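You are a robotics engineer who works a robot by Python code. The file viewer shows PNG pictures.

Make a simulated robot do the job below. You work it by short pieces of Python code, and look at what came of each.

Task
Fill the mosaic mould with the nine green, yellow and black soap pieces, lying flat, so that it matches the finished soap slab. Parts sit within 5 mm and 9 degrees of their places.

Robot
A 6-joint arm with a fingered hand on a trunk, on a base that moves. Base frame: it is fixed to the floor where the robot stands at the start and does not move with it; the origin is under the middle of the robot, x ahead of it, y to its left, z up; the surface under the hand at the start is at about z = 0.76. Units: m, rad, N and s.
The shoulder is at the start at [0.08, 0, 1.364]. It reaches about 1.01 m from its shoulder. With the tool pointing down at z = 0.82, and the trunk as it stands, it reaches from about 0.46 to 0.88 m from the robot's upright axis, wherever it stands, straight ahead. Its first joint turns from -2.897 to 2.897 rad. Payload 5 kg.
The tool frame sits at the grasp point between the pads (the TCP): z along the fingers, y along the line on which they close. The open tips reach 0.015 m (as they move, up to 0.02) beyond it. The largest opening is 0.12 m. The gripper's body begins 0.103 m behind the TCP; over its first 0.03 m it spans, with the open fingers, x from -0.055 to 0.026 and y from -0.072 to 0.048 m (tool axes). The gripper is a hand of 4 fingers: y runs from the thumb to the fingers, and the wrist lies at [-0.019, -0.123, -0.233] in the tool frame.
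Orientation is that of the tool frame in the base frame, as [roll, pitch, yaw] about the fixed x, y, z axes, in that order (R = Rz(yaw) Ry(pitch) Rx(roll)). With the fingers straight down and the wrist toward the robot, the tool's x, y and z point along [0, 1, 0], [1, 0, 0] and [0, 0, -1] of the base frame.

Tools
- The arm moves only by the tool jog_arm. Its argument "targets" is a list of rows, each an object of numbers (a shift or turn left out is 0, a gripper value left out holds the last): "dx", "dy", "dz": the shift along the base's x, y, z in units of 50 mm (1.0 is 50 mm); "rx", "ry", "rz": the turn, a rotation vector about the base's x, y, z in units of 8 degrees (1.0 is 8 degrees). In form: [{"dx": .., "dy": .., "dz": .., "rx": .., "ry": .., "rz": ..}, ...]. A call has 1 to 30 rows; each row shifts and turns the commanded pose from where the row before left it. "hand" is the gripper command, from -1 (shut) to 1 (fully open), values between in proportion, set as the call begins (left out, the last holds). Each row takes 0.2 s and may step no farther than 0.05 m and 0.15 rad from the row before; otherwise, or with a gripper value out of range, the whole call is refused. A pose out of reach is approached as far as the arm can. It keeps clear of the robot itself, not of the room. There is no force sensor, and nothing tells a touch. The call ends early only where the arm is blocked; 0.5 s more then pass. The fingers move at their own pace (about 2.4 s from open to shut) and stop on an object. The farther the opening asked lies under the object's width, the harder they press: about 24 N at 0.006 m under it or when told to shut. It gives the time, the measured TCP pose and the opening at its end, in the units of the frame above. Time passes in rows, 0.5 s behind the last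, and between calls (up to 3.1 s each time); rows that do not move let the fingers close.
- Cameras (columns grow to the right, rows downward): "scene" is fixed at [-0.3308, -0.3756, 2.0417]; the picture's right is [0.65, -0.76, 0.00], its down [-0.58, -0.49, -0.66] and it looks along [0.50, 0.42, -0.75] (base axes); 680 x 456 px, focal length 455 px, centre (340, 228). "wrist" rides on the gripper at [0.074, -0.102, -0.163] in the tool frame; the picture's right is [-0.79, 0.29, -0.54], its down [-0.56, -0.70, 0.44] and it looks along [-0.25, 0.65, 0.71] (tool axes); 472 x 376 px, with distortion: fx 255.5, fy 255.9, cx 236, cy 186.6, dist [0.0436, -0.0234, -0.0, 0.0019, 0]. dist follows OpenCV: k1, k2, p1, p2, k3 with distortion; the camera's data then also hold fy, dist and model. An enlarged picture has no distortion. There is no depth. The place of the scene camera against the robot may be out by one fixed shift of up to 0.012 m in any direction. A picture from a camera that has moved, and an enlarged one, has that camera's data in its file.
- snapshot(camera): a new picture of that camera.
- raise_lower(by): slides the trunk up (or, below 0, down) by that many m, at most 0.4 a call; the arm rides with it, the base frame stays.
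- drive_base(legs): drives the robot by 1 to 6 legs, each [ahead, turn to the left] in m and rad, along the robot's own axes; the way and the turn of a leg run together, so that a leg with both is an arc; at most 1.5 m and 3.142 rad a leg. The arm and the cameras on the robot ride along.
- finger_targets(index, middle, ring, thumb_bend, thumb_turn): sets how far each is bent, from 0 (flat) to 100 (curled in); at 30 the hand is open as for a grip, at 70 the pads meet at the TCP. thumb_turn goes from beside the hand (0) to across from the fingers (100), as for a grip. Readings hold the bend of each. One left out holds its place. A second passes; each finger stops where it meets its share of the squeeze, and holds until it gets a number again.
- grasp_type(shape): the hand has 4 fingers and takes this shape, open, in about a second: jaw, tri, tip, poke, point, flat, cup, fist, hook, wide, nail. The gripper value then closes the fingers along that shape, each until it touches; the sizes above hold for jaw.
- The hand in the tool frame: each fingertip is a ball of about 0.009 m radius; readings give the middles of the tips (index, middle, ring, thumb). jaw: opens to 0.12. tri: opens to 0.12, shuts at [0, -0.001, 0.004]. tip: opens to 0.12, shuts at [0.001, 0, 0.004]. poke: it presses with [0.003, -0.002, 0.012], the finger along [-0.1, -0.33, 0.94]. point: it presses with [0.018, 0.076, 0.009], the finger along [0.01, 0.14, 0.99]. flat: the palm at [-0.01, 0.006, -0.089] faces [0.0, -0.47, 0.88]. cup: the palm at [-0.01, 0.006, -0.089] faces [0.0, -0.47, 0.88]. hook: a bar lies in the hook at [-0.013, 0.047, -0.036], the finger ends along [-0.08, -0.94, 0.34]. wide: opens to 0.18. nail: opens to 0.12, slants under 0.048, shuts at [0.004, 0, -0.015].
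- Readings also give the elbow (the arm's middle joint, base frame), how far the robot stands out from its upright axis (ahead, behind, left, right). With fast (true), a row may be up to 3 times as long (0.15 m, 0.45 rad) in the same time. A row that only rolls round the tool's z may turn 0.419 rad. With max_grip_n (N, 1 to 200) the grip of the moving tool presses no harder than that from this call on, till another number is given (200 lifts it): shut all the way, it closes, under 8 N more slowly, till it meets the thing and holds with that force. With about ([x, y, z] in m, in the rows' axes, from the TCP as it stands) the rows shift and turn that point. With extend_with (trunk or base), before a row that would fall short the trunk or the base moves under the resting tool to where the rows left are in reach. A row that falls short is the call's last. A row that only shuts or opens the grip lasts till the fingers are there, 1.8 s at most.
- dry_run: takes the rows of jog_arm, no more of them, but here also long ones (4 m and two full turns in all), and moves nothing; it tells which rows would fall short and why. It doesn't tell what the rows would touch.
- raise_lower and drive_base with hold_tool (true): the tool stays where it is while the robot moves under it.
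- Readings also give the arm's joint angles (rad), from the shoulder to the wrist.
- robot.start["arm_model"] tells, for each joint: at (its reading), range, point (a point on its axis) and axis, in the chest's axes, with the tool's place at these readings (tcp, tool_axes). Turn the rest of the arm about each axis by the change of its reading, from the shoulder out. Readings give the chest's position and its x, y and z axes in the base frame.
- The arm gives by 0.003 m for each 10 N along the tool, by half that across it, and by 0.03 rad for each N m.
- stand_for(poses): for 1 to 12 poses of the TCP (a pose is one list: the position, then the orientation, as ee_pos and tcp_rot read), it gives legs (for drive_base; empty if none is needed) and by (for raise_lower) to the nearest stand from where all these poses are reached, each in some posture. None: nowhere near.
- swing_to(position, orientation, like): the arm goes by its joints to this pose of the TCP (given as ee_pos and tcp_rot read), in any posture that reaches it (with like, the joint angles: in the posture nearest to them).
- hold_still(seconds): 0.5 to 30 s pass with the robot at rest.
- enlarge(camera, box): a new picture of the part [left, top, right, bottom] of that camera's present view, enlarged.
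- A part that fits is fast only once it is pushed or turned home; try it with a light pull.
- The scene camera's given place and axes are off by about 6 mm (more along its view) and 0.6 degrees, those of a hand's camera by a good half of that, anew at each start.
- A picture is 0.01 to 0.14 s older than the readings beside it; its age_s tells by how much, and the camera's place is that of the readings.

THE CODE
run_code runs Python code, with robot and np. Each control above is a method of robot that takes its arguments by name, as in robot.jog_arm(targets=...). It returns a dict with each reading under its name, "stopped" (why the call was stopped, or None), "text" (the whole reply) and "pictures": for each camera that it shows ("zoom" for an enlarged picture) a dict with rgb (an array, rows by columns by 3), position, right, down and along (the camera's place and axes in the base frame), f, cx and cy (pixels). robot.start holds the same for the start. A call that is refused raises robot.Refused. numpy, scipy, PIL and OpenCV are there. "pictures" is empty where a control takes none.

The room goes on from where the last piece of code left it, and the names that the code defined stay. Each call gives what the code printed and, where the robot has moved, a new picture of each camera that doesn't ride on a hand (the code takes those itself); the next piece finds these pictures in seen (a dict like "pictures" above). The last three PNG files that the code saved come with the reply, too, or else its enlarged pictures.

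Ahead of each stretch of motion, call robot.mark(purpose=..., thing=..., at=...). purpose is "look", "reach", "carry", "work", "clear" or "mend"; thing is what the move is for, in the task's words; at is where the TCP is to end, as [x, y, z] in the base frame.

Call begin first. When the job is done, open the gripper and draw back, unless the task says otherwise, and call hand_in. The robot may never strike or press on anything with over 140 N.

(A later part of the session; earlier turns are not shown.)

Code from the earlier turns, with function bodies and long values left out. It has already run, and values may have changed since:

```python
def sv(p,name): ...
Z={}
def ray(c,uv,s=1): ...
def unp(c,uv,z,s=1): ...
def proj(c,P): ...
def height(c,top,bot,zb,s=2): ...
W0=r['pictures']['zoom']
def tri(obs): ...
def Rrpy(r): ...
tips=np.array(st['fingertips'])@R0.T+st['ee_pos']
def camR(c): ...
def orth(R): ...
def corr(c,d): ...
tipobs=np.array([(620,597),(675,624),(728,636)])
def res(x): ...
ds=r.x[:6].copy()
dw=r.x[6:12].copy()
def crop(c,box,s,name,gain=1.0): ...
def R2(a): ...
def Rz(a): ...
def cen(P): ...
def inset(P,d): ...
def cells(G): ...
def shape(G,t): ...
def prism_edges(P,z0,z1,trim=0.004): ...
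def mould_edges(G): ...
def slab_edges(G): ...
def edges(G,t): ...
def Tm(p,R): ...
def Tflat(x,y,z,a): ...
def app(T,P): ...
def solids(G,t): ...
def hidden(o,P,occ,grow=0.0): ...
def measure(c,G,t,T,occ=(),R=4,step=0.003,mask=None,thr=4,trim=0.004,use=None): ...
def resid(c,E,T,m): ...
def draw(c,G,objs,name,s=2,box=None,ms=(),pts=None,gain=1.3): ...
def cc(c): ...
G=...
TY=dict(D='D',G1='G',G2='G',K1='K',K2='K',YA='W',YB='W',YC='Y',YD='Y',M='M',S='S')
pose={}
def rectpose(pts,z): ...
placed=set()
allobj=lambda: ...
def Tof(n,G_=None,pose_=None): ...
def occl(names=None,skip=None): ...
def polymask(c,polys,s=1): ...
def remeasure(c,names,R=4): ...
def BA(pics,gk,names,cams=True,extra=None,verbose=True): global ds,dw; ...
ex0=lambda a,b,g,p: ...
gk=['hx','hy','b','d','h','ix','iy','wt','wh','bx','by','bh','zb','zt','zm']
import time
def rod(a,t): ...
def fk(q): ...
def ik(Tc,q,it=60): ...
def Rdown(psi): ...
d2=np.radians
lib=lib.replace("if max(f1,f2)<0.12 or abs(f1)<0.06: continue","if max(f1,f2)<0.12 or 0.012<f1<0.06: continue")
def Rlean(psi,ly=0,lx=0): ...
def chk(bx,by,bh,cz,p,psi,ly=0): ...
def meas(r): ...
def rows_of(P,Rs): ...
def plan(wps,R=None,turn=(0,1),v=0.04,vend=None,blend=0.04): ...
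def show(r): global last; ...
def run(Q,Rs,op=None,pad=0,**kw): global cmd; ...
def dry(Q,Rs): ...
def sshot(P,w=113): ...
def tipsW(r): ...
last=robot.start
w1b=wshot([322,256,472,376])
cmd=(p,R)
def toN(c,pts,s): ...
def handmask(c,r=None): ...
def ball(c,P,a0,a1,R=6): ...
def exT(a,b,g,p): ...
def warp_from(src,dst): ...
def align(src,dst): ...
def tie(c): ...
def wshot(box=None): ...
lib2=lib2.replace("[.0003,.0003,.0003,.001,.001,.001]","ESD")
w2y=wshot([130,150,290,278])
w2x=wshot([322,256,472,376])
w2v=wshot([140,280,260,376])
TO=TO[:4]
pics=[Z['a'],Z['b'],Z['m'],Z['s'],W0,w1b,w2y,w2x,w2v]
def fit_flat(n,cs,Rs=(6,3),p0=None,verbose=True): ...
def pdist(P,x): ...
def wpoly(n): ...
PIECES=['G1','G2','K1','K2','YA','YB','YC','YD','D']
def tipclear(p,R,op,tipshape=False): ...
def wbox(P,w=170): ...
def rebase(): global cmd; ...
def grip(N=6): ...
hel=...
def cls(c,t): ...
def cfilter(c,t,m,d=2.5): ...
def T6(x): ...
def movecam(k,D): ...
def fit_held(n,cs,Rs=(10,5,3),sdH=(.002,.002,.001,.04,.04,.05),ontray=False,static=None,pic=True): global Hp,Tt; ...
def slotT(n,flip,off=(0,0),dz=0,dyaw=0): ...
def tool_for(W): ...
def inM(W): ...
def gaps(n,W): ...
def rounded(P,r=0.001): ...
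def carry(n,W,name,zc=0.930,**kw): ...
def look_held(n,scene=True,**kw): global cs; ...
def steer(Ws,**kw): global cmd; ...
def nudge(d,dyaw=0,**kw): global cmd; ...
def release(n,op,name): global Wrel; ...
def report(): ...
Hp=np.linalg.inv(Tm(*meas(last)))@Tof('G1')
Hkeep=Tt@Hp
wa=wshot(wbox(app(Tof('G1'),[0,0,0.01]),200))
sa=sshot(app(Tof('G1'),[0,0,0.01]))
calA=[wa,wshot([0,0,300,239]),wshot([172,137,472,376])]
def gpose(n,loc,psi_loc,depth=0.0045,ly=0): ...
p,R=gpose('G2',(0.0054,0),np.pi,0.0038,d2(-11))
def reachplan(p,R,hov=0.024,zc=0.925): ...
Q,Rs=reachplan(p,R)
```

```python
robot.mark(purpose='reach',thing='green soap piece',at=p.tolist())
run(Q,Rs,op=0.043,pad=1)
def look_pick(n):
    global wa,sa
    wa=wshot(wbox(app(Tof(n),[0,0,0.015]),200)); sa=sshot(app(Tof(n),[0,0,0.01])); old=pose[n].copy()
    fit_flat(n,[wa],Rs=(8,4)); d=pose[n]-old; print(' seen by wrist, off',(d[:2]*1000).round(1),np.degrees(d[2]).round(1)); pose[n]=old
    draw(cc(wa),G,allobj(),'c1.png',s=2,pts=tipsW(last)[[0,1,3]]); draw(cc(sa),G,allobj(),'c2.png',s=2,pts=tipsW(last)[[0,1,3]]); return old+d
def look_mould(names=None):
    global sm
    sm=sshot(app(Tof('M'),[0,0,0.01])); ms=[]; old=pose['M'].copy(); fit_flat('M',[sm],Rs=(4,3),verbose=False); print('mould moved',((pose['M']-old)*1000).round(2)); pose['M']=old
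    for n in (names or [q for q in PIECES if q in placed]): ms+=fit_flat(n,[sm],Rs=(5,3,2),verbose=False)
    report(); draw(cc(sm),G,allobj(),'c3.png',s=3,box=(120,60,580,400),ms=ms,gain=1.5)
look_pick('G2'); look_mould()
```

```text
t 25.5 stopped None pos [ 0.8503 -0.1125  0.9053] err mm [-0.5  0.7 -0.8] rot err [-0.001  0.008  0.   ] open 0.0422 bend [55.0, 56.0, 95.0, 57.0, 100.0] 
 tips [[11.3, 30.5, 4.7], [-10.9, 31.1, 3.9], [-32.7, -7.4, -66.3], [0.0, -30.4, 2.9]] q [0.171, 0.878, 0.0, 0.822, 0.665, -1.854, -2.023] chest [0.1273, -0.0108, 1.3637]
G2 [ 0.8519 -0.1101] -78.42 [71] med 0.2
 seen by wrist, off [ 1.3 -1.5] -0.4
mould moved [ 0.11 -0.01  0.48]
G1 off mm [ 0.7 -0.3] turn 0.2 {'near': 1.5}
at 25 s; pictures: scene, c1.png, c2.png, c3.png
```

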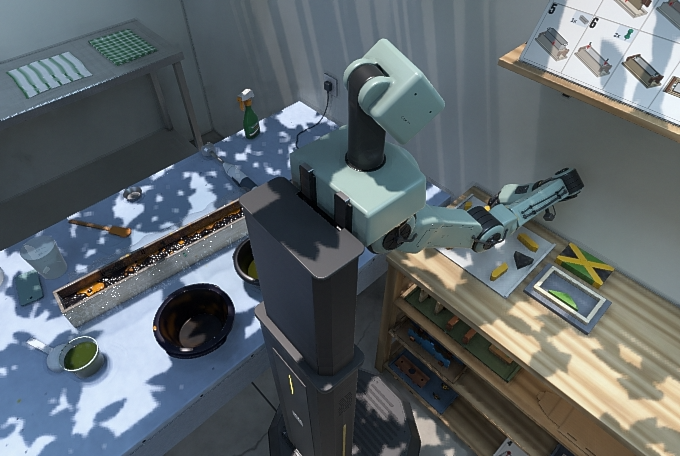

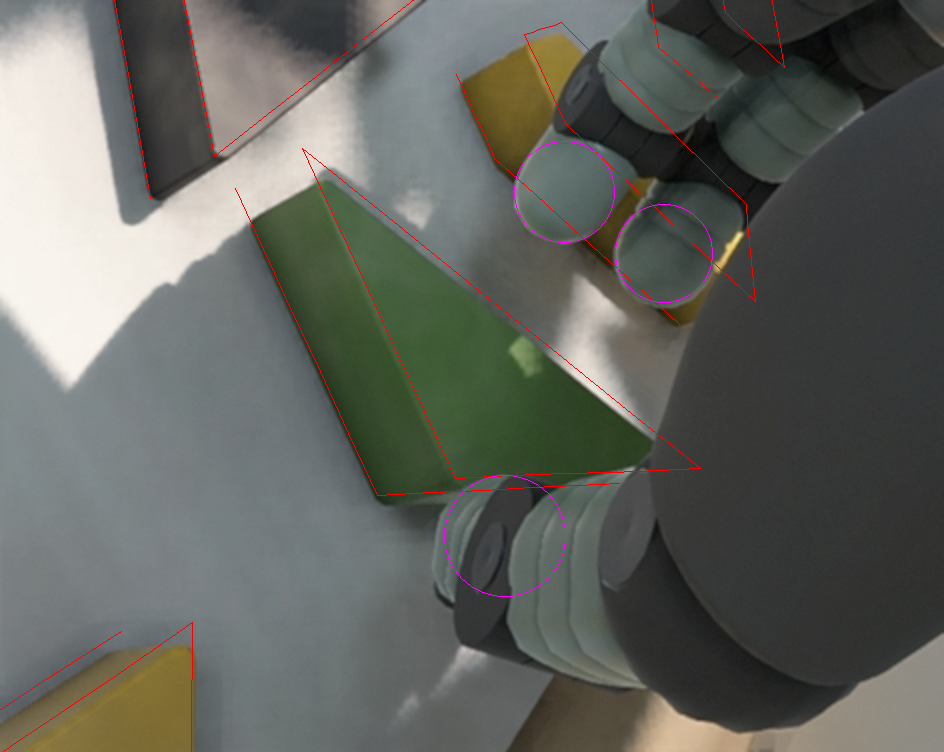

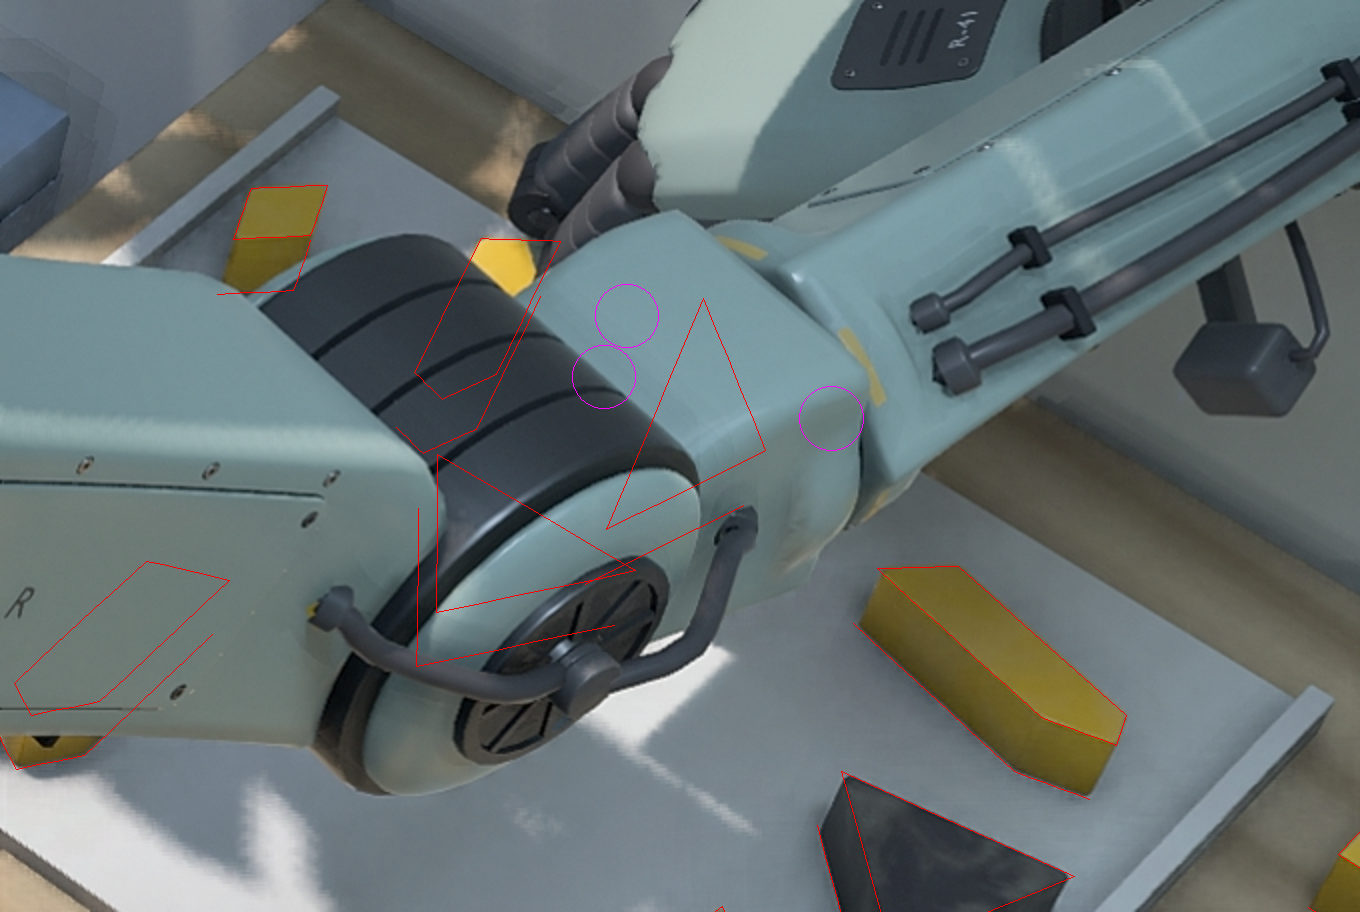

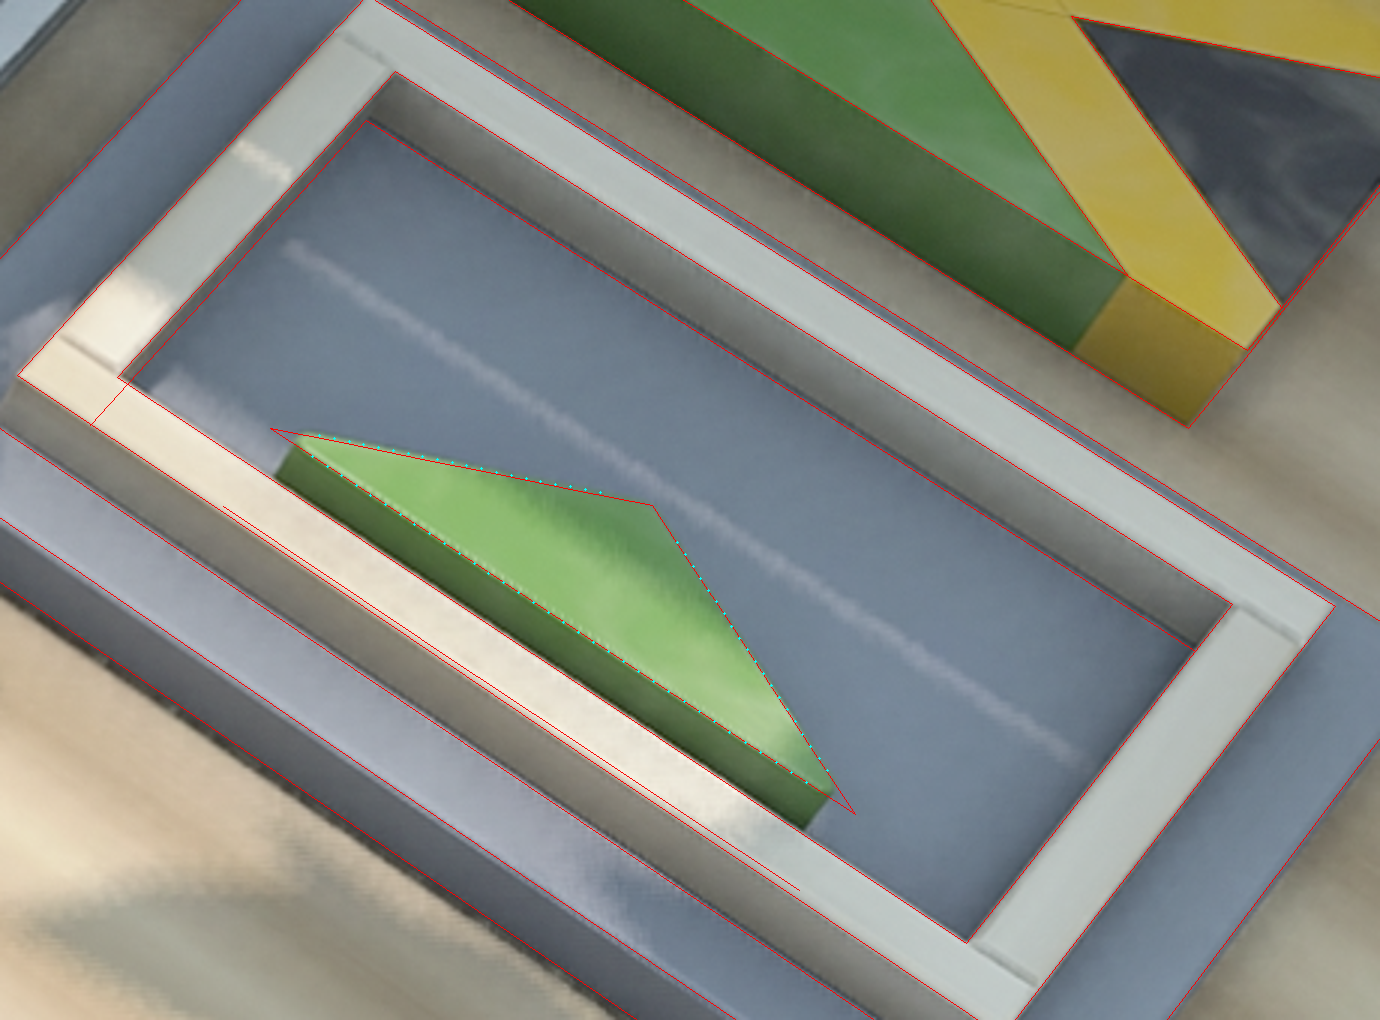

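```python
for c in pics: c['ms'].pop('G1',None)
wb=wshot([0,60,260,267]); wc=wshot([60,230,243,376])
new=[calA[0],calA[1],calA[2],wa,wb,wc]
for c in new: c['sig']=1.0 if c['f']>500 else 0.6
sm['sig']=0.6
pics2=[Z['a'],Z['b'],Z['s'],sm,W0,w1b,w2y,w2x,w2v]+new
for R in (6,3):
    for c in new+[sm]:
        remeasure(c,list(pose),R if c is not sm else 3); c['ms']={n:cfilter(c,TY[n],m) for n,m in c['ms'].items()}
    BA(pics2,gk,list(pose),extra=exT)
print(exT(ds,dw,G,pose).round(1))
for n in pose: print(n,pose[n][:2],np.degrees(pose[n][2]).round(1))
look_pick('G2'); report()
draw(cc(calA[1]),G,allobj(),'c2.png',s=2,ms=calA[1]['ms'].values()); draw(cc(wb),G,allobj(),'c3.png',s=2,ms=wb['ms'].values())
```

```text
ds [-0.0043 -0.0001  0.0111  0.0141  0.0006 -0.0045] dw [ 0.0031  0.0012  0.0054  0.0005 -0.0035  0.    ] sd [0.0022 0.0015 0.002  0.0009 0.0014 0.001  0.0003 0.0003 0.0007 0.0012 0.0011 0.0013]
{'hx': (np.float64(46.34), np.float64(0.09)), 'hy': (np.float64(75.4), np.float64(0.13)), 'b': (np.float64(11.09), np.float64(0.03)), 'd': (np.float64(0.71), np.float64(0.03)), 'h': (np.float64(23.27), np.float64(0.07)), 'ix': (np.float64(46.57), np.float64(0.08)), 'iy': (np.float64(75.56), np.float64(0.11)), 'wt': (np.float64(11.9), np.float64(0.05)), 'wh': (np.float64(14.45), np.float64(0.07)), 'bx': (np.float64(16.38), np.float64(0.07)), 'by': (np.float64(16.93), np.float64(0.06)), 'bh': (np.float64(13.81), np.float64(0.15)), 'zb': (np.float64(849.71), np.float64(0.62)), 'zt': (np.float64(857.62), np.float64(0.56)), 'zm': (np.float64(866.28), np.float64(0.6))}
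fit [(560, 0.19), (919, 0.18), (863, 0.17), (1151, 0.23), (839, 0.24), (171, 0.65), (72, 0.22), (406, 0.23), (21, 0.21), (215, 0.42), (657, 0.22), (240, 0.26), (123, 0.31), (168, 0.24), (45, 0.36)]
e [[-0.0001 -0.0002  0.0001 -0.0002 -0.0017 -0.001 ]
 [ 0.0002  0.0001 -0.0001 -0.0003  0.0002  0.0001]
 [-0.0004 -0.0001  0.     -0.0007 -0.0005  0.0011]
 [-0.0003  0.0005  0.0009  0.0012  0.0007  0.0001]
 [ 0.0003 -0.0008 -0.0006  0.0009 -0.0002 -0.0004]]
ds [-0.0041 -0.0002  0.0111  0.0141  0.0004 -0.0044] dw [ 0.0031  0.0012  0.0055  0.0005 -0.0036  0.    ] sd [0.0022 0.0015 0.002  0.0009 0.0014 0.001  0.0003 0.0003 0.0006 0.0012 0.0011 0.0013]
{'hx': (np.float64(46.33), np.float64(0.09)), 'hy': (np.float64(75.4), np.float64(0.13)), 'b': (np.float64(11.08), np.float64(0.03)), 'd': (np.float64(0.71), np.float64(0.03)), 'h': (np.float64(23.27), np.float64(0.07)), 'ix': (np.float64(46.56), np.float64(0.08)), 'iy': (np.float64(75.56), np.float64(0.11)), 'wt': (np.float64(11.9), np.float64(0.05)), 'wh': (np.float64(14.43), np.float64(0.07)), 'bx': (np.float64(16.35), np.float64(0.07)), 'by': (np.float64(16.93), np.float64(0.06)), 'bh': (np.float64(13.85), np.float64(0.15)), 'zb': (np.float64(849.64), np.float64(0.62)), 'zt': (np.float64(857.59), np.float64(0.56)), 'zm': (np.float64(866.23), np.float64(0.6))}
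fit [(560, 0.18), (919, 0.18), (863, 0.17), (1149, 0.23), (839, 0.24), (171, 0.65), (72, 0.23), (406, 0.24), (21, 0.23), (189, 0.37), (637, 0.22), (249, 0.26), (129, 0.29), (167, 0.22), (64, 0.33)]
e [[-0.0001 -0.0002  0.0001 -0.0003 -0.0017 -0.001 ]
 [ 0.0002  0.0001 -0.0001 -0.0003  0.0002  0.0001]
 [-0.0004 -0.0001  0.     -0.0007 -0.0004  0.0011]
 [-0.0003  0.0005  0.0009  0.0013  0.0006  0.0001]
 [ 0.0002 -0.0008 -0.0006  0.0009 -0.0002 -0.0003]]
[ 0.2  0.4 -0.5 -0.1 -0.3 -0.   1.4  0.6 -1.7  0.2  0.7  0.1 -1.1 -0.4  0.4  0.2 -1.3  1.1  0.6 -0.2  0.3 -0.2  0.7 -0.3  0.6  0.4]
D [0.851  0.0248] -104.4
G1 [ 0.6793 -0.3949] -5.7
YA [ 0.8533 -0.0415] 69.3
G2 [ 0.8515 -0.1084] -78.3
K1 [ 0.7748 -0.0894] -93.1
YB [ 0.6745 -0.0242] 54.3
YC [ 0.8312 -0.214 ] -168.3
K2 [ 0.7467 -0.2326] -83.6
YD [ 0.6562 -0.1972] 109.2
M [ 0.7135 -0.3984] -5.9
S [ 0.8665 -0.3928] -6.1
G2 [ 0.8521 -0.1092] -78.41 [70] med 0.19
 seen by wrist, off [ 0.6 -0.9] -0.1
G1 off mm [ 0.8 -0.1] turn 0.2 {'near': 1.5}
at 25 s; pictures: c1.png, c2.png, c3.png
```

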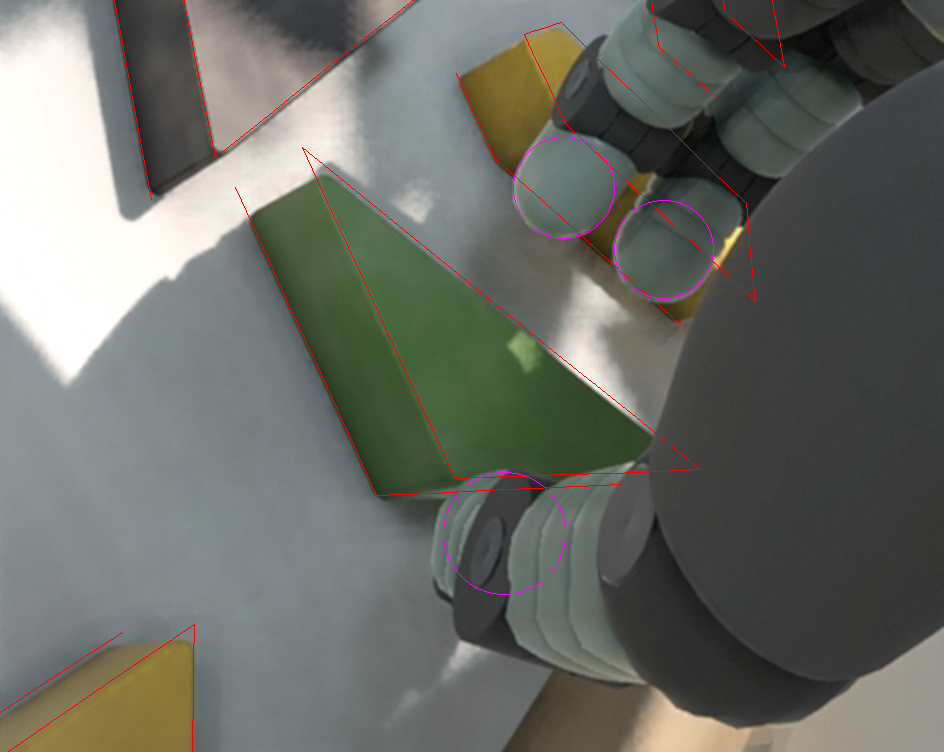

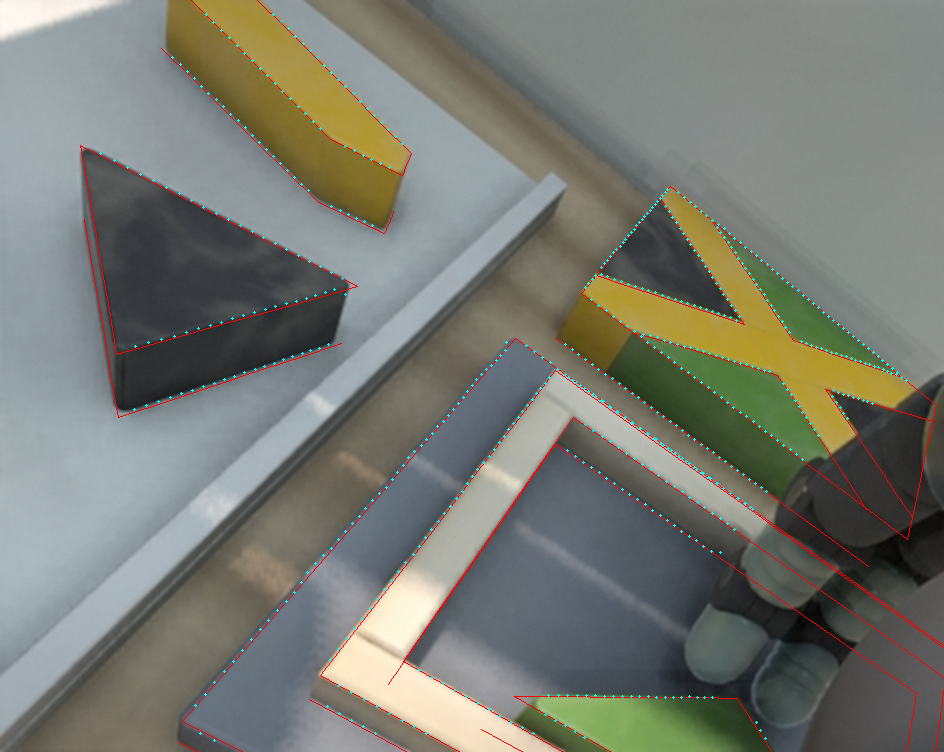

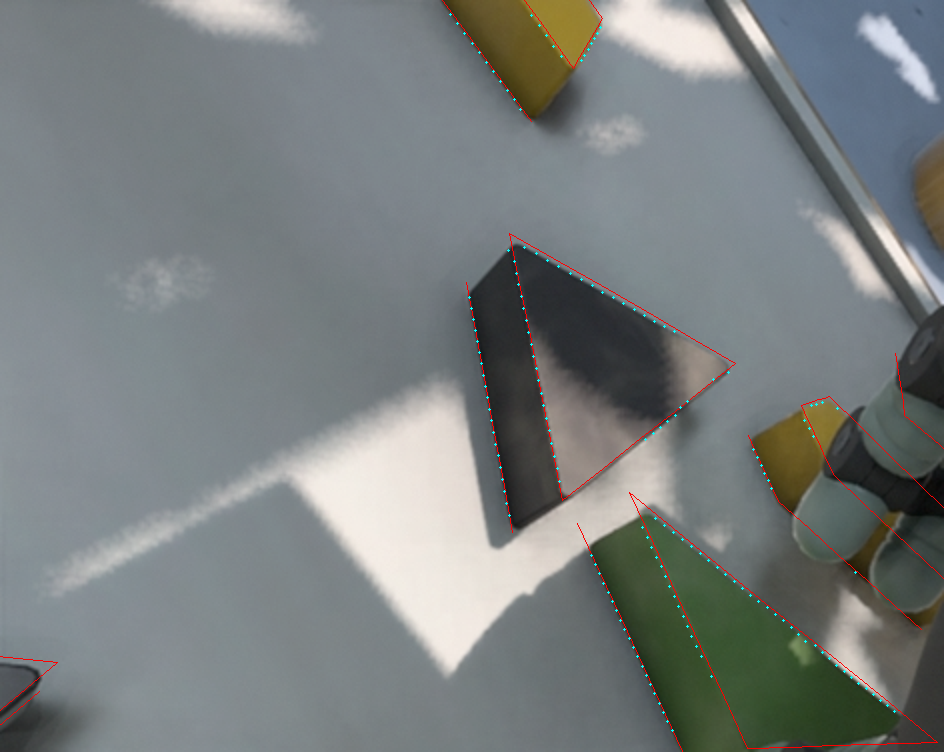

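```python
hel=hel.replace("x[:6]/[.0005,.0005,.0004,.0015,.0015,.0015]","x[:6]/[.0007,.0007,.0006,.0015,.0015,.0015]"); exec(hel)
def pick(n,loc,psi_loc,depth,ly=0,N=4,seenpose=None,Rs=(14,8,4,3),scene=True):
    global Hp
    old=pose[n].copy()
    if seenpose is not None: pose[n]=seenpose
    p,R=gpose(n,loc,psi_loc,depth,ly); Tn=Tof(n); pose[n]=old; rebase()
    Q,Rs_=plan([p],R,vend=0.005); run(Q,Rs_); grip(N)
    Hp=T6([0,-0.0015,0,0,0,0])@np.linalg.inv(Tm(*meas(last)))@Tn
    look_held(n,Rs=Rs,ontray=True,scene=scene)
pick('G2',(0.0054,0),np.pi,0.0038,d2(-11),seenpose=np.r_[0.8521,-0.1092,pose['G2'][2]],scene=False)
print(np.linalg.inv(Hp)[:3,3], app(np.linalg.inv(Hp),np.array(last['fingertips']))*1000)
```

```text
t 26.4 stopped None pos [ 0.851  -0.1145  0.8835] err mm [-1.3 -0.6  2.2] rot err [-0.001 -0.004  0.004] open 0.0422 bend [55.0, 56.0, 95.0, 57.0, 100.0] 
 tips [[11.3, 30.5, 4.7], [-10.9, 31.1, 3.9], [-32.7, -7.4, -66.3], [0.0, -30.4, 2.9]] q [0.173, 0.883, 0.0, 0.747, 0.656, -1.787, -2.075] chest [0.1274, -0.0105, 1.3637]
t 27.5 stopped None pos [ 0.8507 -0.1143  0.8837] err mm [-1.6 -0.4  2.4] rot err [-0.001 -0.004  0.004] open 0.0282 bend [61.0, 61.0, 95.0, 60.0, 100.0] 
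 tips [[11.2, 22.6, 4.9], [-10.8, 21.6, 5.1], [-32.7, -7.4, -66.3], [0.1, -26.6, 3.5]] q [0.173, 0.881, 0.0, 0.749, 0.656, -1.789, -2.075] chest [0.1273, -0.0104, 1.3637]
tool corr [-1.6 -0.1  0.   0.2  0.1 -0.4] in-hand change mm [-0.6 -2.4 -0.1] deg [0.4 0.4 0.4] sd [0.7  0.47 0.84] [0.97 0.71 0.88] [(71, 0.23), (37, 0.67)]
 piece [ 0.8516 -0.1103  0.8578] rpy [  0.3   0.4 -77.8]
 gaps ({'far': -104.9, 'left': -250.1}, 'low', np.float64(-8.6)) in mould frame [107.6 300.8  -8.4]
[0.0037 0.     0.0262] [[-18.8655  -9.9781  19.0824]
 [-17.81    11.6601  23.0464]
 [ 10.6051  19.5746  97.5347]
 [ 30.347    0.4572  22.9606]]
at 28 s; pictures: scene, c1.png
```

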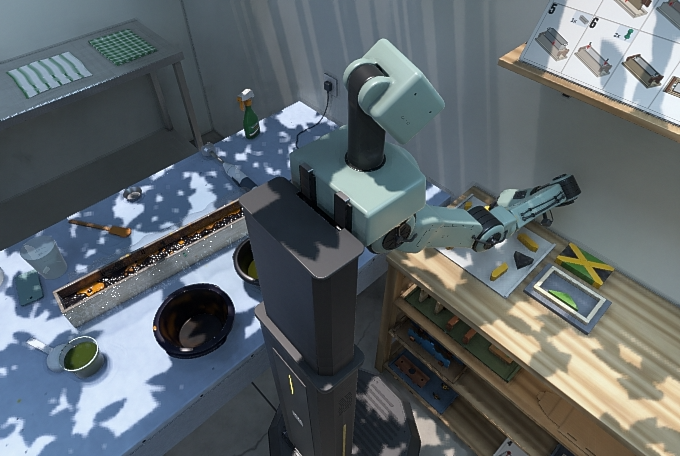

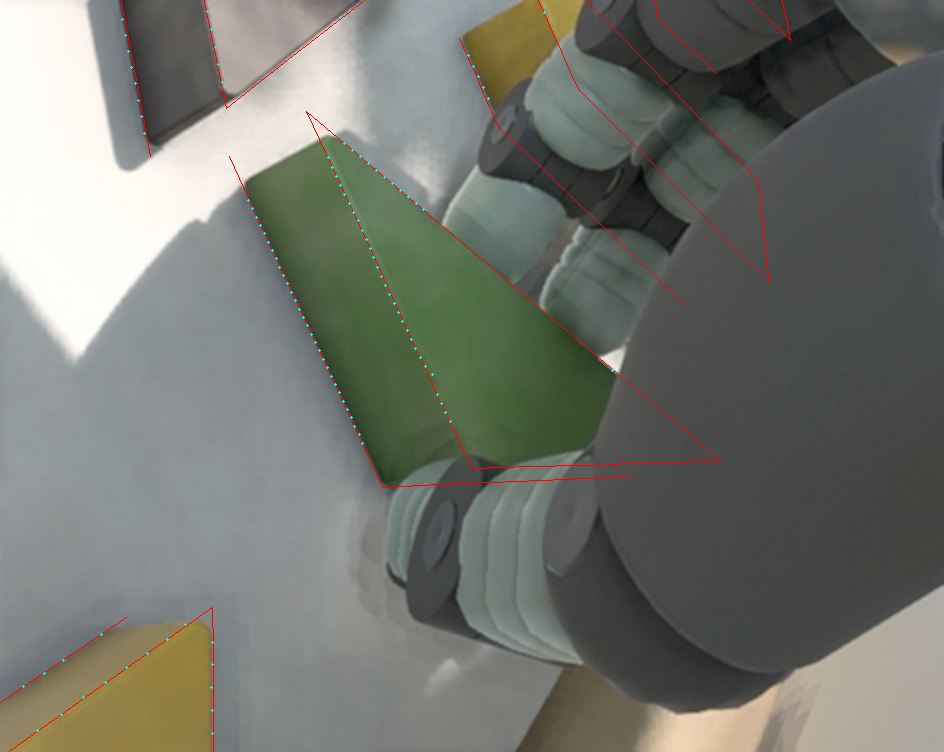

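```python
rebase(); cmd=(Tt[:3,3]+[0,0,-0.001],cmd[1])
carry('G2',slotT('G2',True,off=(-0.001,0),dz=0.020),'green soap piece',pad=1)
look_held('G2',sdH=(.001,.001,.001,.02,.02,.02))
r=robot.hold_still(seconds=0.5); show(r)
```

```text
19 rows
t 31.9 stopped None pos [ 0.744  -0.4016  0.9119] err mm [ 0.1 -0.1 -0.5] rot err [-0.004  0.001 -0.004] open 0.0253 bend [61.0, 61.0, 100.0, 61.0, 100.0] 
 tips [[11.3, 20.8, 5.5], [-10.3, 22.5, 5.0], [-32.8, -5.9, -73.6], [0.0, -25.2, 3.5]] q [0.529, 0.478, 0.0, 1.578, 0.195, -1.421, -0.6] chest [0.1272, -0.0106, 1.3637]
tool corr [ 0.1 -0.2  0.1  0.1  0.2  0.1] in-hand change mm [-0.1 -0.2  0.3] deg [-1.2 -0.8  1.1] sd [0.6  0.23 0.68] [0.47 0.32 0.41] [(72, 0.49), (86, 0.33), (123, 0.57), (0, 0)]
 piece [ 0.7473 -0.4014  0.8859] rpy [ -1.   -0.8 175. ]
 gaps ({'far': 1.5}, 'low', np.float64(18.7)) in mould frame [34.   0.5 19.7]
t 32.4 stopped None pos [ 0.7441 -0.4017  0.912 ] err mm [ 0.2 -0.2 -0.4] rot err [-0.004 -0.    -0.004] open 0.0253 bend [61.0, 61.0, 100.0, 61.0, 100.0] 
 tips [[11.3, 20.8, 5.5], [-10.3, 22.5, 5.0], [-32.8, -5.9, -73.6], [0.0, -25.2, 3.5]] q [0.529, 0.478, 0.0, 1.578, 0.195, -1.421, -0.602] chest [0.1272, -0.0106, 1.3636]
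at 32 s; pictures: scene, c1.png, c2.png
```

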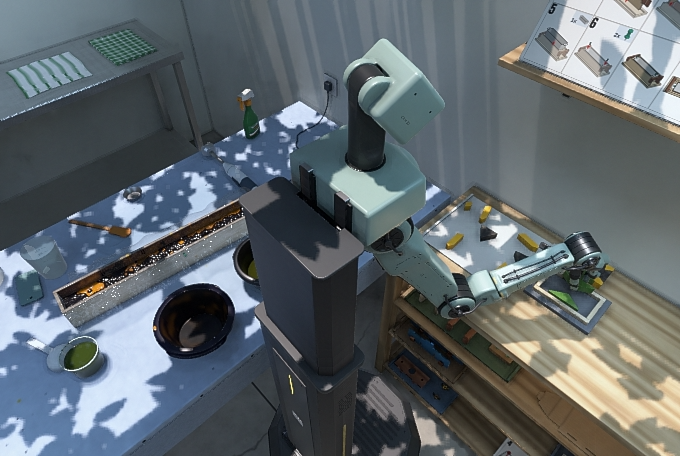

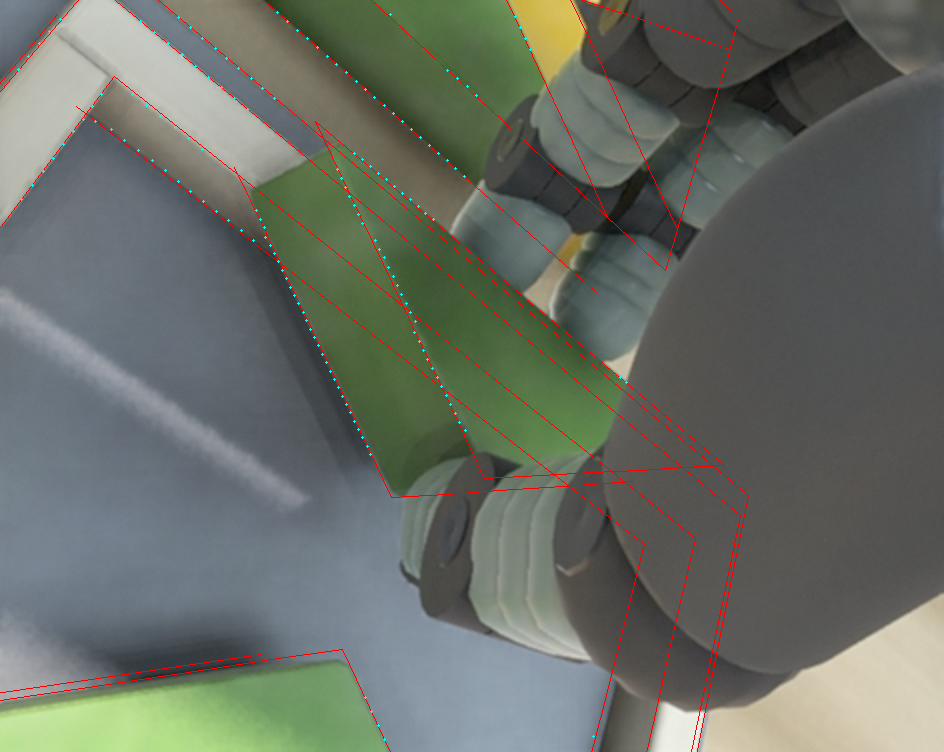

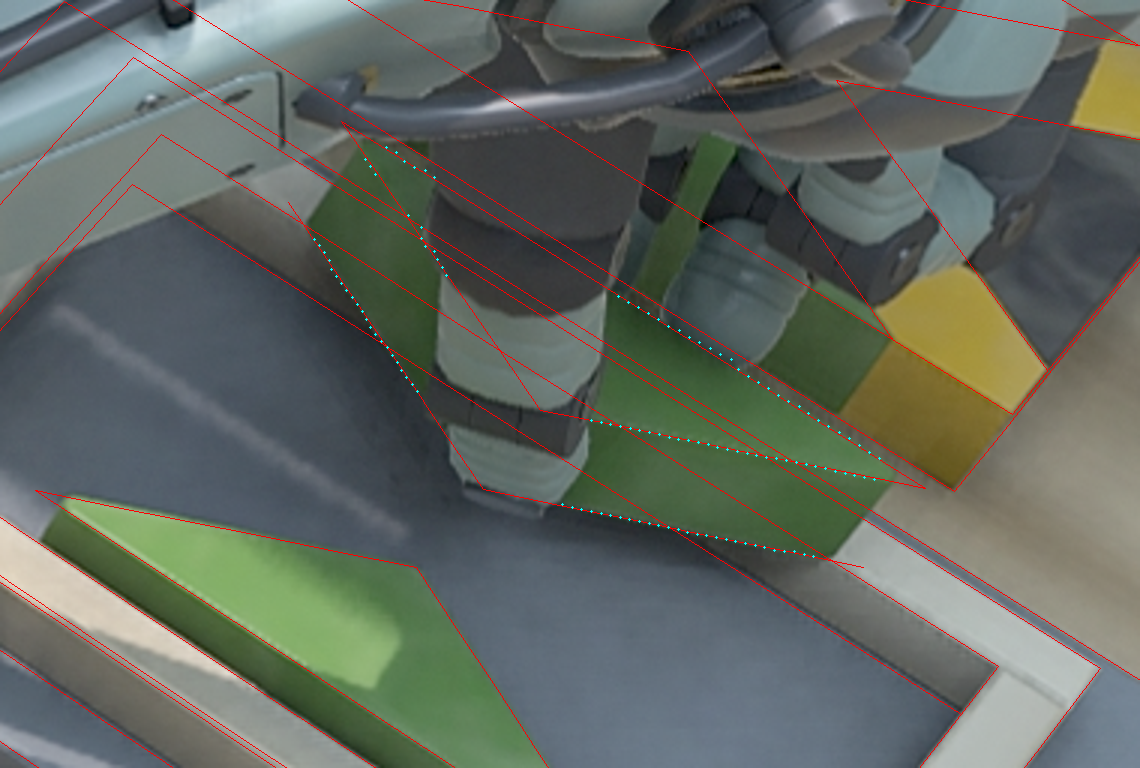

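```python
lib3=r'''
UP=np.array([0,0,1.])
def prism_edges(P,z0,z1,r=0.,rb=None):
    n=len(P); E=[]; e=np.roll(P,-1,0)-P; e/=np.linalg.norm(e,axis=1)[:,None]; N=np.c_[e[:,1],-e[:,0],np.zeros(n)]; Q=np.roll(P,-1,0)
    A1=np.c_[P,np.full(n,z1)];B1=np.c_[Q,np.full(n,z1)];A0=np.c_[P,np.full(n,z0)];B0=np.c_[Q,np.full(n,z0)]
    for i in range(n):
        E.append((A1[i],B1[i],N[i],UP,UP,r)); E.append((A0[i],B0[i],N[i],N[i],-UP,r if rb is None else rb))
    return E
def mould_edges(G):
    a,b,t,h=G['ix'],G['iy'],G['wt'],G['wh']; E=[]
    rect=lambda a,b:np.array([(a,-b),(a,b),(-a,b),(-a,-b)])
    for p,q,n,m,nb,r in prism_edges(rect(a,b),0,h,G['rw'],0): E.append((p,q,-n,UP if p[2]>0 else -n,nb,r))
    E+=prism_edges(rect(a+t,b+t),0,h,G['rw'],0)
    E+=prism_edges(rect(a+t+G['bx'],b+t+G['by']),-G['bh'],0,G['rm'])
    return E
def slab_edges(G):
    a,b=G['hx']-G['dS'],G['hy']-G['dS']; E=prism_edges(np.array([(a,-b),(a,b),(-a,b),(-a,-b)]),0,G['hS']); C=cells(G)
    for s in (1,-1):
        for p,q in [(C['G'][0],C['G'][1]),(C['G'][1],C['G'][2]),(C['K'][0],C['K'][1]),(C['K'][2],C['K'][0])]:
            E.append((np.r_[s*p,G['hS']],np.r_[s*q,G['hS']],UP,UP,UP,0.))
    return E
def edges(G,t):
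    if t=='M': return mould_edges(G)
    if t=='S': return slab_edges(G)
    return prism_edges(shape(G,t),0,G['h'],G['r'])
def bevel(o,P,n1,nb,r):
    "where the rounded edge shows, and how far to trust it"
    v=o-P; a=(v*n1).sum(1); b=(v*nb).sum(1); L=np.hypot(a,b); a,b=a/L,b/L; both=(a>0)&(b>0)
    m1=np.where(both,.707,np.abs(b)); m2=np.where(both,.707,np.abs(a))
    return P+r[:,None]*((m1-1)[:,None]*n1+(m2-1)[:,None]*nb),np.where(both&(r>0),0.6,1.0)
def resid(c,E,T,m):
    if not len(m): return np.zeros(0)
    i=m[:,0].astype(int); A,B,N1,NB,r=[np.array([e[k] for e in E])[i] for k in (0,1,2,4,5)]
    P,w=bevel(T[:3,:3].T@(c['position']-T[:3,3]),A+m[:,1:2]*(B-A),N1,NB,r)
    uv=proj(c,app(T,P)); return ((uv-m[:,2:4])*m[:,4:6]).sum(1)*w
'''
lib=lib.replace("for i,(p,q,n1,n2) in enumerate(edges(G,t)):","for i,(p,q,n1,n2,nb,rr) in enumerate(edges(G,t)):").replace("P=pw+s[:,None]*(qw-pw); ok=","P=pw+s[:,None]*(qw-pw); P=bevel(o,P,np.tile(T[:3,:3]@n1,(len(s),1)),np.tile(T[:3,:3]@nb,(len(s),1)),np.full(len(s),rr))[0]; ok=").replace("for p,q,n1,n2 in edges(G,t):","for p,q,n1,n2,nb,rr in edges(G,t):")
exec(lib); exec(lib2); exec(lib3)
G.update(r=0.001,rw=0.001,rm=0.0015,hS=G['h'],dS=0.0,h=G['h']+0.0005,d=0.0005,zt=G['zt']-0.0005)
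gk=['hx','hy','b','d','h','hS','dS','r','rw','rm','ix','iy','wt','wh','bx','by','bh','zb','zt','zm']
Wheld=Tt@Hp; wn=[wshot([100,230,283,376]),wshot([0,60,260,267]),wshot([280,240,451,376])]
for c in wn:
    k=cc(c); names=[n for n in pose if n!='G2']; oh=(Wheld,solids(G,'G')[0],0.002); c['sig']=1.0 if c['f']>500 else 0.6
    c['ms']={n:cfilter(c,TY[n],measure(k,G,TY[n],Tof(n),occl(names,n)+[oh],R=7 if n=='G1' else 4,mask=c['mask'])) for n in names}
pics3=pics2+wn
t0=time.time(); BA(pics3,gk,list(pose),extra=exT); print(time.time()-t0); report()
draw(cc(wn[0]),G,allobj(),'c1.png',s=2,ms=wn[0]['ms'].values())
z=wshot(wbox(app(Wheld,[0.015,-0.01,0.02]),80)); crop(z,(0,0,472,376),2,'c2.png',1.5)
```

```text
ds [-0.0028 -0.0012  0.0104  0.0135 -0.0005 -0.0044] dw [ 0.0031  0.0011  0.0057 -0.0003 -0.0037 -0.0004] sd [0.002  0.0014 0.0017 0.0008 0.0013 0.0009 0.0003 0.0003 0.0006 0.001  0.001  0.0011]
{'hx': (np.float64(46.2), np.float64(0.15)), 'hy': (np.float64(75.31), np.float64(0.18)), 'b': (np.float64(11.07), np.float64(0.04)), 'd': (np.float64(0.51), np.float64(0.09)), 'h': (np.float64(23.31), np.float64(0.23)), 'hS': (np.float64(23.74), np.float64(0.09)), 'dS': (np.float64(0.01), np.float64(0.14)), 'r': (np.float64(0.55), np.float64(0.35)), 'rw': (np.float64(-0.54), np.float64(0.19)), 'rm': (np.float64(1.97), np.float64(0.29)), 'ix': (np.float64(46.57), np.float64(0.08)), 'iy': (np.float64(75.63), np.float64(0.11)), 'wt': (np.float64(11.77), np.float64(0.09)), 'wh': (np.float64(14.08), np.float64(0.07)), 'bx': (np.float64(17.2), np.float64(0.12)), 'by': (np.float64(17.16), np.float64(0.06)), 'bh': (np.float64(14.18), np.float64(0.19)), 'zb': (np.float64(849.34), np.float64(0.6)), 'zt': (np.float64(857.71), np.float64(0.56)), 'zm': (np.float64(866.83), np.float64(0.58))}
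fit [(560, 0.13), (919, 0.13), (863, 0.12), (1149, 0.14), (839, 0.22), (171, 0.38), (72, 0.2), (406, 0.17), (21, 0.18), (189, 0.26), (637, 0.19), (249, 0.17), (129, 0.18), (167, 0.13), (64, 0.28), (111, 0.61), (404, 0.2)]
e [[-0.0001 -0.0003  0.0001 -0.0002 -0.0018 -0.0013]
 [ 0.0003  0.0002 -0.0001 -0.0004  0.0001  0.0001]
 [-0.0004 -0.0001 -0.     -0.0007 -0.0005  0.0011]
 [-0.0002  0.0005  0.0001  0.001   0.0008  0.0002]
 [ 0.0001 -0.0008 -0.0006  0.0014  0.0001  0.0001]
 [-0.0004 -0.      0.0008 -0.0004 -0.0004 -0.0003]]
49.22717905044556
G1 off mm [ 0.6 -0.3] turn 0.0 {'near': 1.5}
at 32 s; pictures: c1.png, c2.png
```

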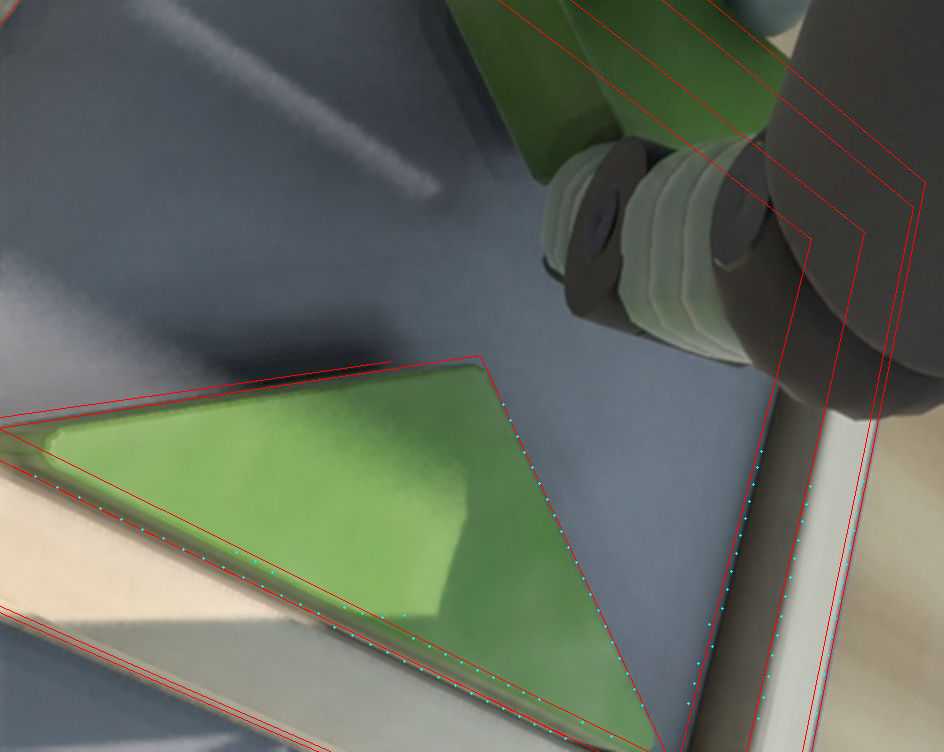

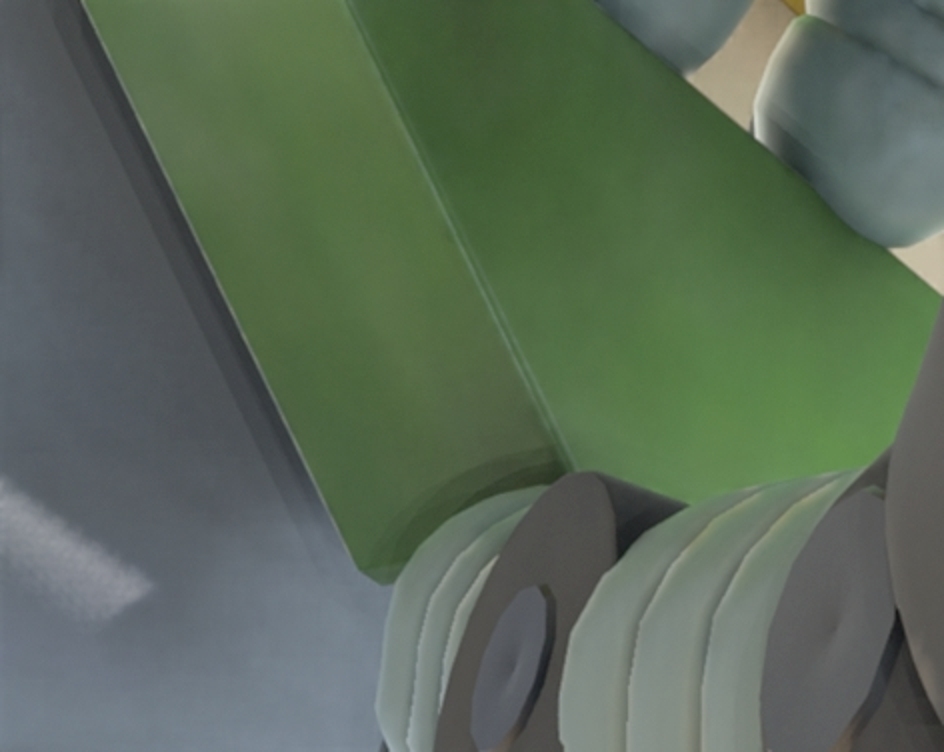

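```python
lib=lib.replace("if max(f1,f2)<0.12 or 0.012<f1<0.06: continue","if (p[2]>1e-6 or t in 'MS') and (max(f1,f2)<0.12 or 0.012<f1<0.06) or (p[2]<=1e-6 and f1<0.012): continue")
lib=lib.replace("d=dict(corr(c,ds if c['cam']=='scene' else dw)); d['_raw']=c; return d","d=fsc(corr(c,ds if c['cam']=='scene' else dw),G); d['_raw']=c; return d")
lib2=lib2.replace("            r=np.concatenate([resid(k,E","            k=fsc(k,g); r=np.concatenate([resid(k,E")
def fsc(k,g):
    k=dict(k); s=1+g['fw' if k['cam']=='wrist' else 'fs']; fy=k.get('fy',k['f']); k['f']=k['f']*s; k['fy']=fy*(s+(g['fa'] if k['cam']=='wrist' else 0)); return k
def exT(a,b,g,p):
    o=[((proj(fsc(corr(Z['h'],a),g),tips[:3])*2-tipobs)/6).ravel(),[g['fs']/.003,g['fw']/.005,g['fa']/.002,(g['r']-.0007)/.0002,(g['rw']-.0003)/.0002]]
    for c,P,x in TO:
        k=fsc(corr(c,a if c['cam']=='scene' else b),g); o.append((proj(k,P)[0]-x)*((P-k['position'])@k['along'])/c['f']/0.0008)
    return np.concatenate(o)
G.update(fs=0.,fw=0.,fa=0.,rw=0.0003); exec(lib); exec(lib2); exec(lib3)
gk=gk+['fs','fw','fa']
for c in wn:
    k=cc(c); names=[n for n in pose if n!='G2']; oh=(Wheld,solids(G,'G')[0],0.002)
    c['ms']={n:cfilter(c,TY[n],measure(k,G,TY[n],Tof(n),occl(names,n)+[oh],R=7 if n=='G1' else 4,mask=c['mask'])) for n in names}
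BA(pics3,gk,list(pose),extra=exT); report()
look_held('G2',sdH=(.001,.001,.001,.02,.02,.02))
k=movecam(cc(wn[0]),Tt@np.linalg.inv(Tm(*meas(last)))); draw(k,G,allobj(),'c3.png',s=2,ms=wn[0]['ms'].values())
```

```text
ds [-0.0041 -0.0007  0.0078  0.0138  0.0005 -0.0044] dw [ 0.0031  0.001   0.006  -0.0001 -0.0038 -0.0001] sd [0.0023 0.0016 0.0035 0.0009 0.0015 0.001  0.0004 0.0003 0.0008 0.0011 0.0013 0.0012]
{'hx': (np.float64(46.2), np.float64(0.15)), 'hy': (np.float64(75.31), np.float64(0.19)), 'b': (np.float64(11.07), np.float64(0.04)), 'd': (np.float64(0.49), np.float64(0.06)), 'h': (np.float64(23.41), np.float64(0.14)), 'hS': (np.float64(23.73), np.float64(0.09)), 'dS': (np.float64(-0.0), np.float64(0.14)), 'r': (np.float64(0.66), np.float64(0.17)), 'rw': (np.float64(-0.11), np.float64(0.14)), 'rm': (np.float64(2.12), np.float64(0.31)), 'ix': (np.float64(46.5), np.float64(0.08)), 'iy': (np.float64(75.55), np.float64(0.11)), 'wt': (np.float64(11.96), np.float64(0.07)), 'wh': (np.float64(14.09), np.float64(0.07)), 'bx': (np.float64(17.12), np.float64(0.13)), 'by': (np.float64(17.1), np.float64(0.07)), 'bh': (np.float64(14.35), np.float64(0.18)), 'zb': (np.float64(849.45), np.float64(0.67)), 'zt': (np.float64(857.71), np.float64(0.62)), 'zm': (np.float64(866.96), np.float64(0.64)), 'fs': (np.float64(2.36), np.float64(2.52)), 'fw': (np.float64(-1.17), np.float64(2.24)), 'fa': (np.float64(0.11), np.float64(1.2))}
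fit [(560, 0.13), (919, 0.13), (863, 0.13), (1149, 0.15), (839, 0.22), (171, 0.38), (72, 0.21), (406, 0.16), (21, 0.23), (189, 0.28), (637, 0.18), (249, 0.2), (129, 0.17), (167, 0.14), (64, 0.3), (142, 0.38), (352, 0.18)]
e [[-0.     -0.0002  0.0001 -0.0001 -0.0019 -0.0014]
 [ 0.0003  0.0002 -0.0001 -0.0004  0.0001 -0.    ]
 [-0.0004 -0.0001 -0.     -0.0007 -0.0004  0.0011]
 [-0.0001  0.0005 -0.      0.001   0.0007  0.0002]
 [ 0.0002 -0.0007 -0.0006  0.0013  0.0002  0.    ]
 [-0.0004 -0.0001  0.0009 -0.0005 -0.0002  0.0001]]
G1 off mm [ 0.5 -0.3] turn 0.1 {'near': 1.1}
tool corr [ 0.2  0.4  0.9  0.2 -0.   0.3] in-hand change mm [ 0.1 -0.   0. ] deg [-0.5 -0.8  0.3] sd [0.63 0.25 0.69] [0.55 0.39 0.49] [(72, 0.48), (88, 0.33), (125, 0.4), (0, 0)]
 piece [ 0.7477 -0.4015  0.8853] rpy [ -1.5  -1.5 175.2]
 gaps ({'far': 0.4}, 'low', np.float64(16.8)) in mould frame [34.6  0.4 18.3]
at 32 s; pictures: c1.png, c2.png, c3.png
```

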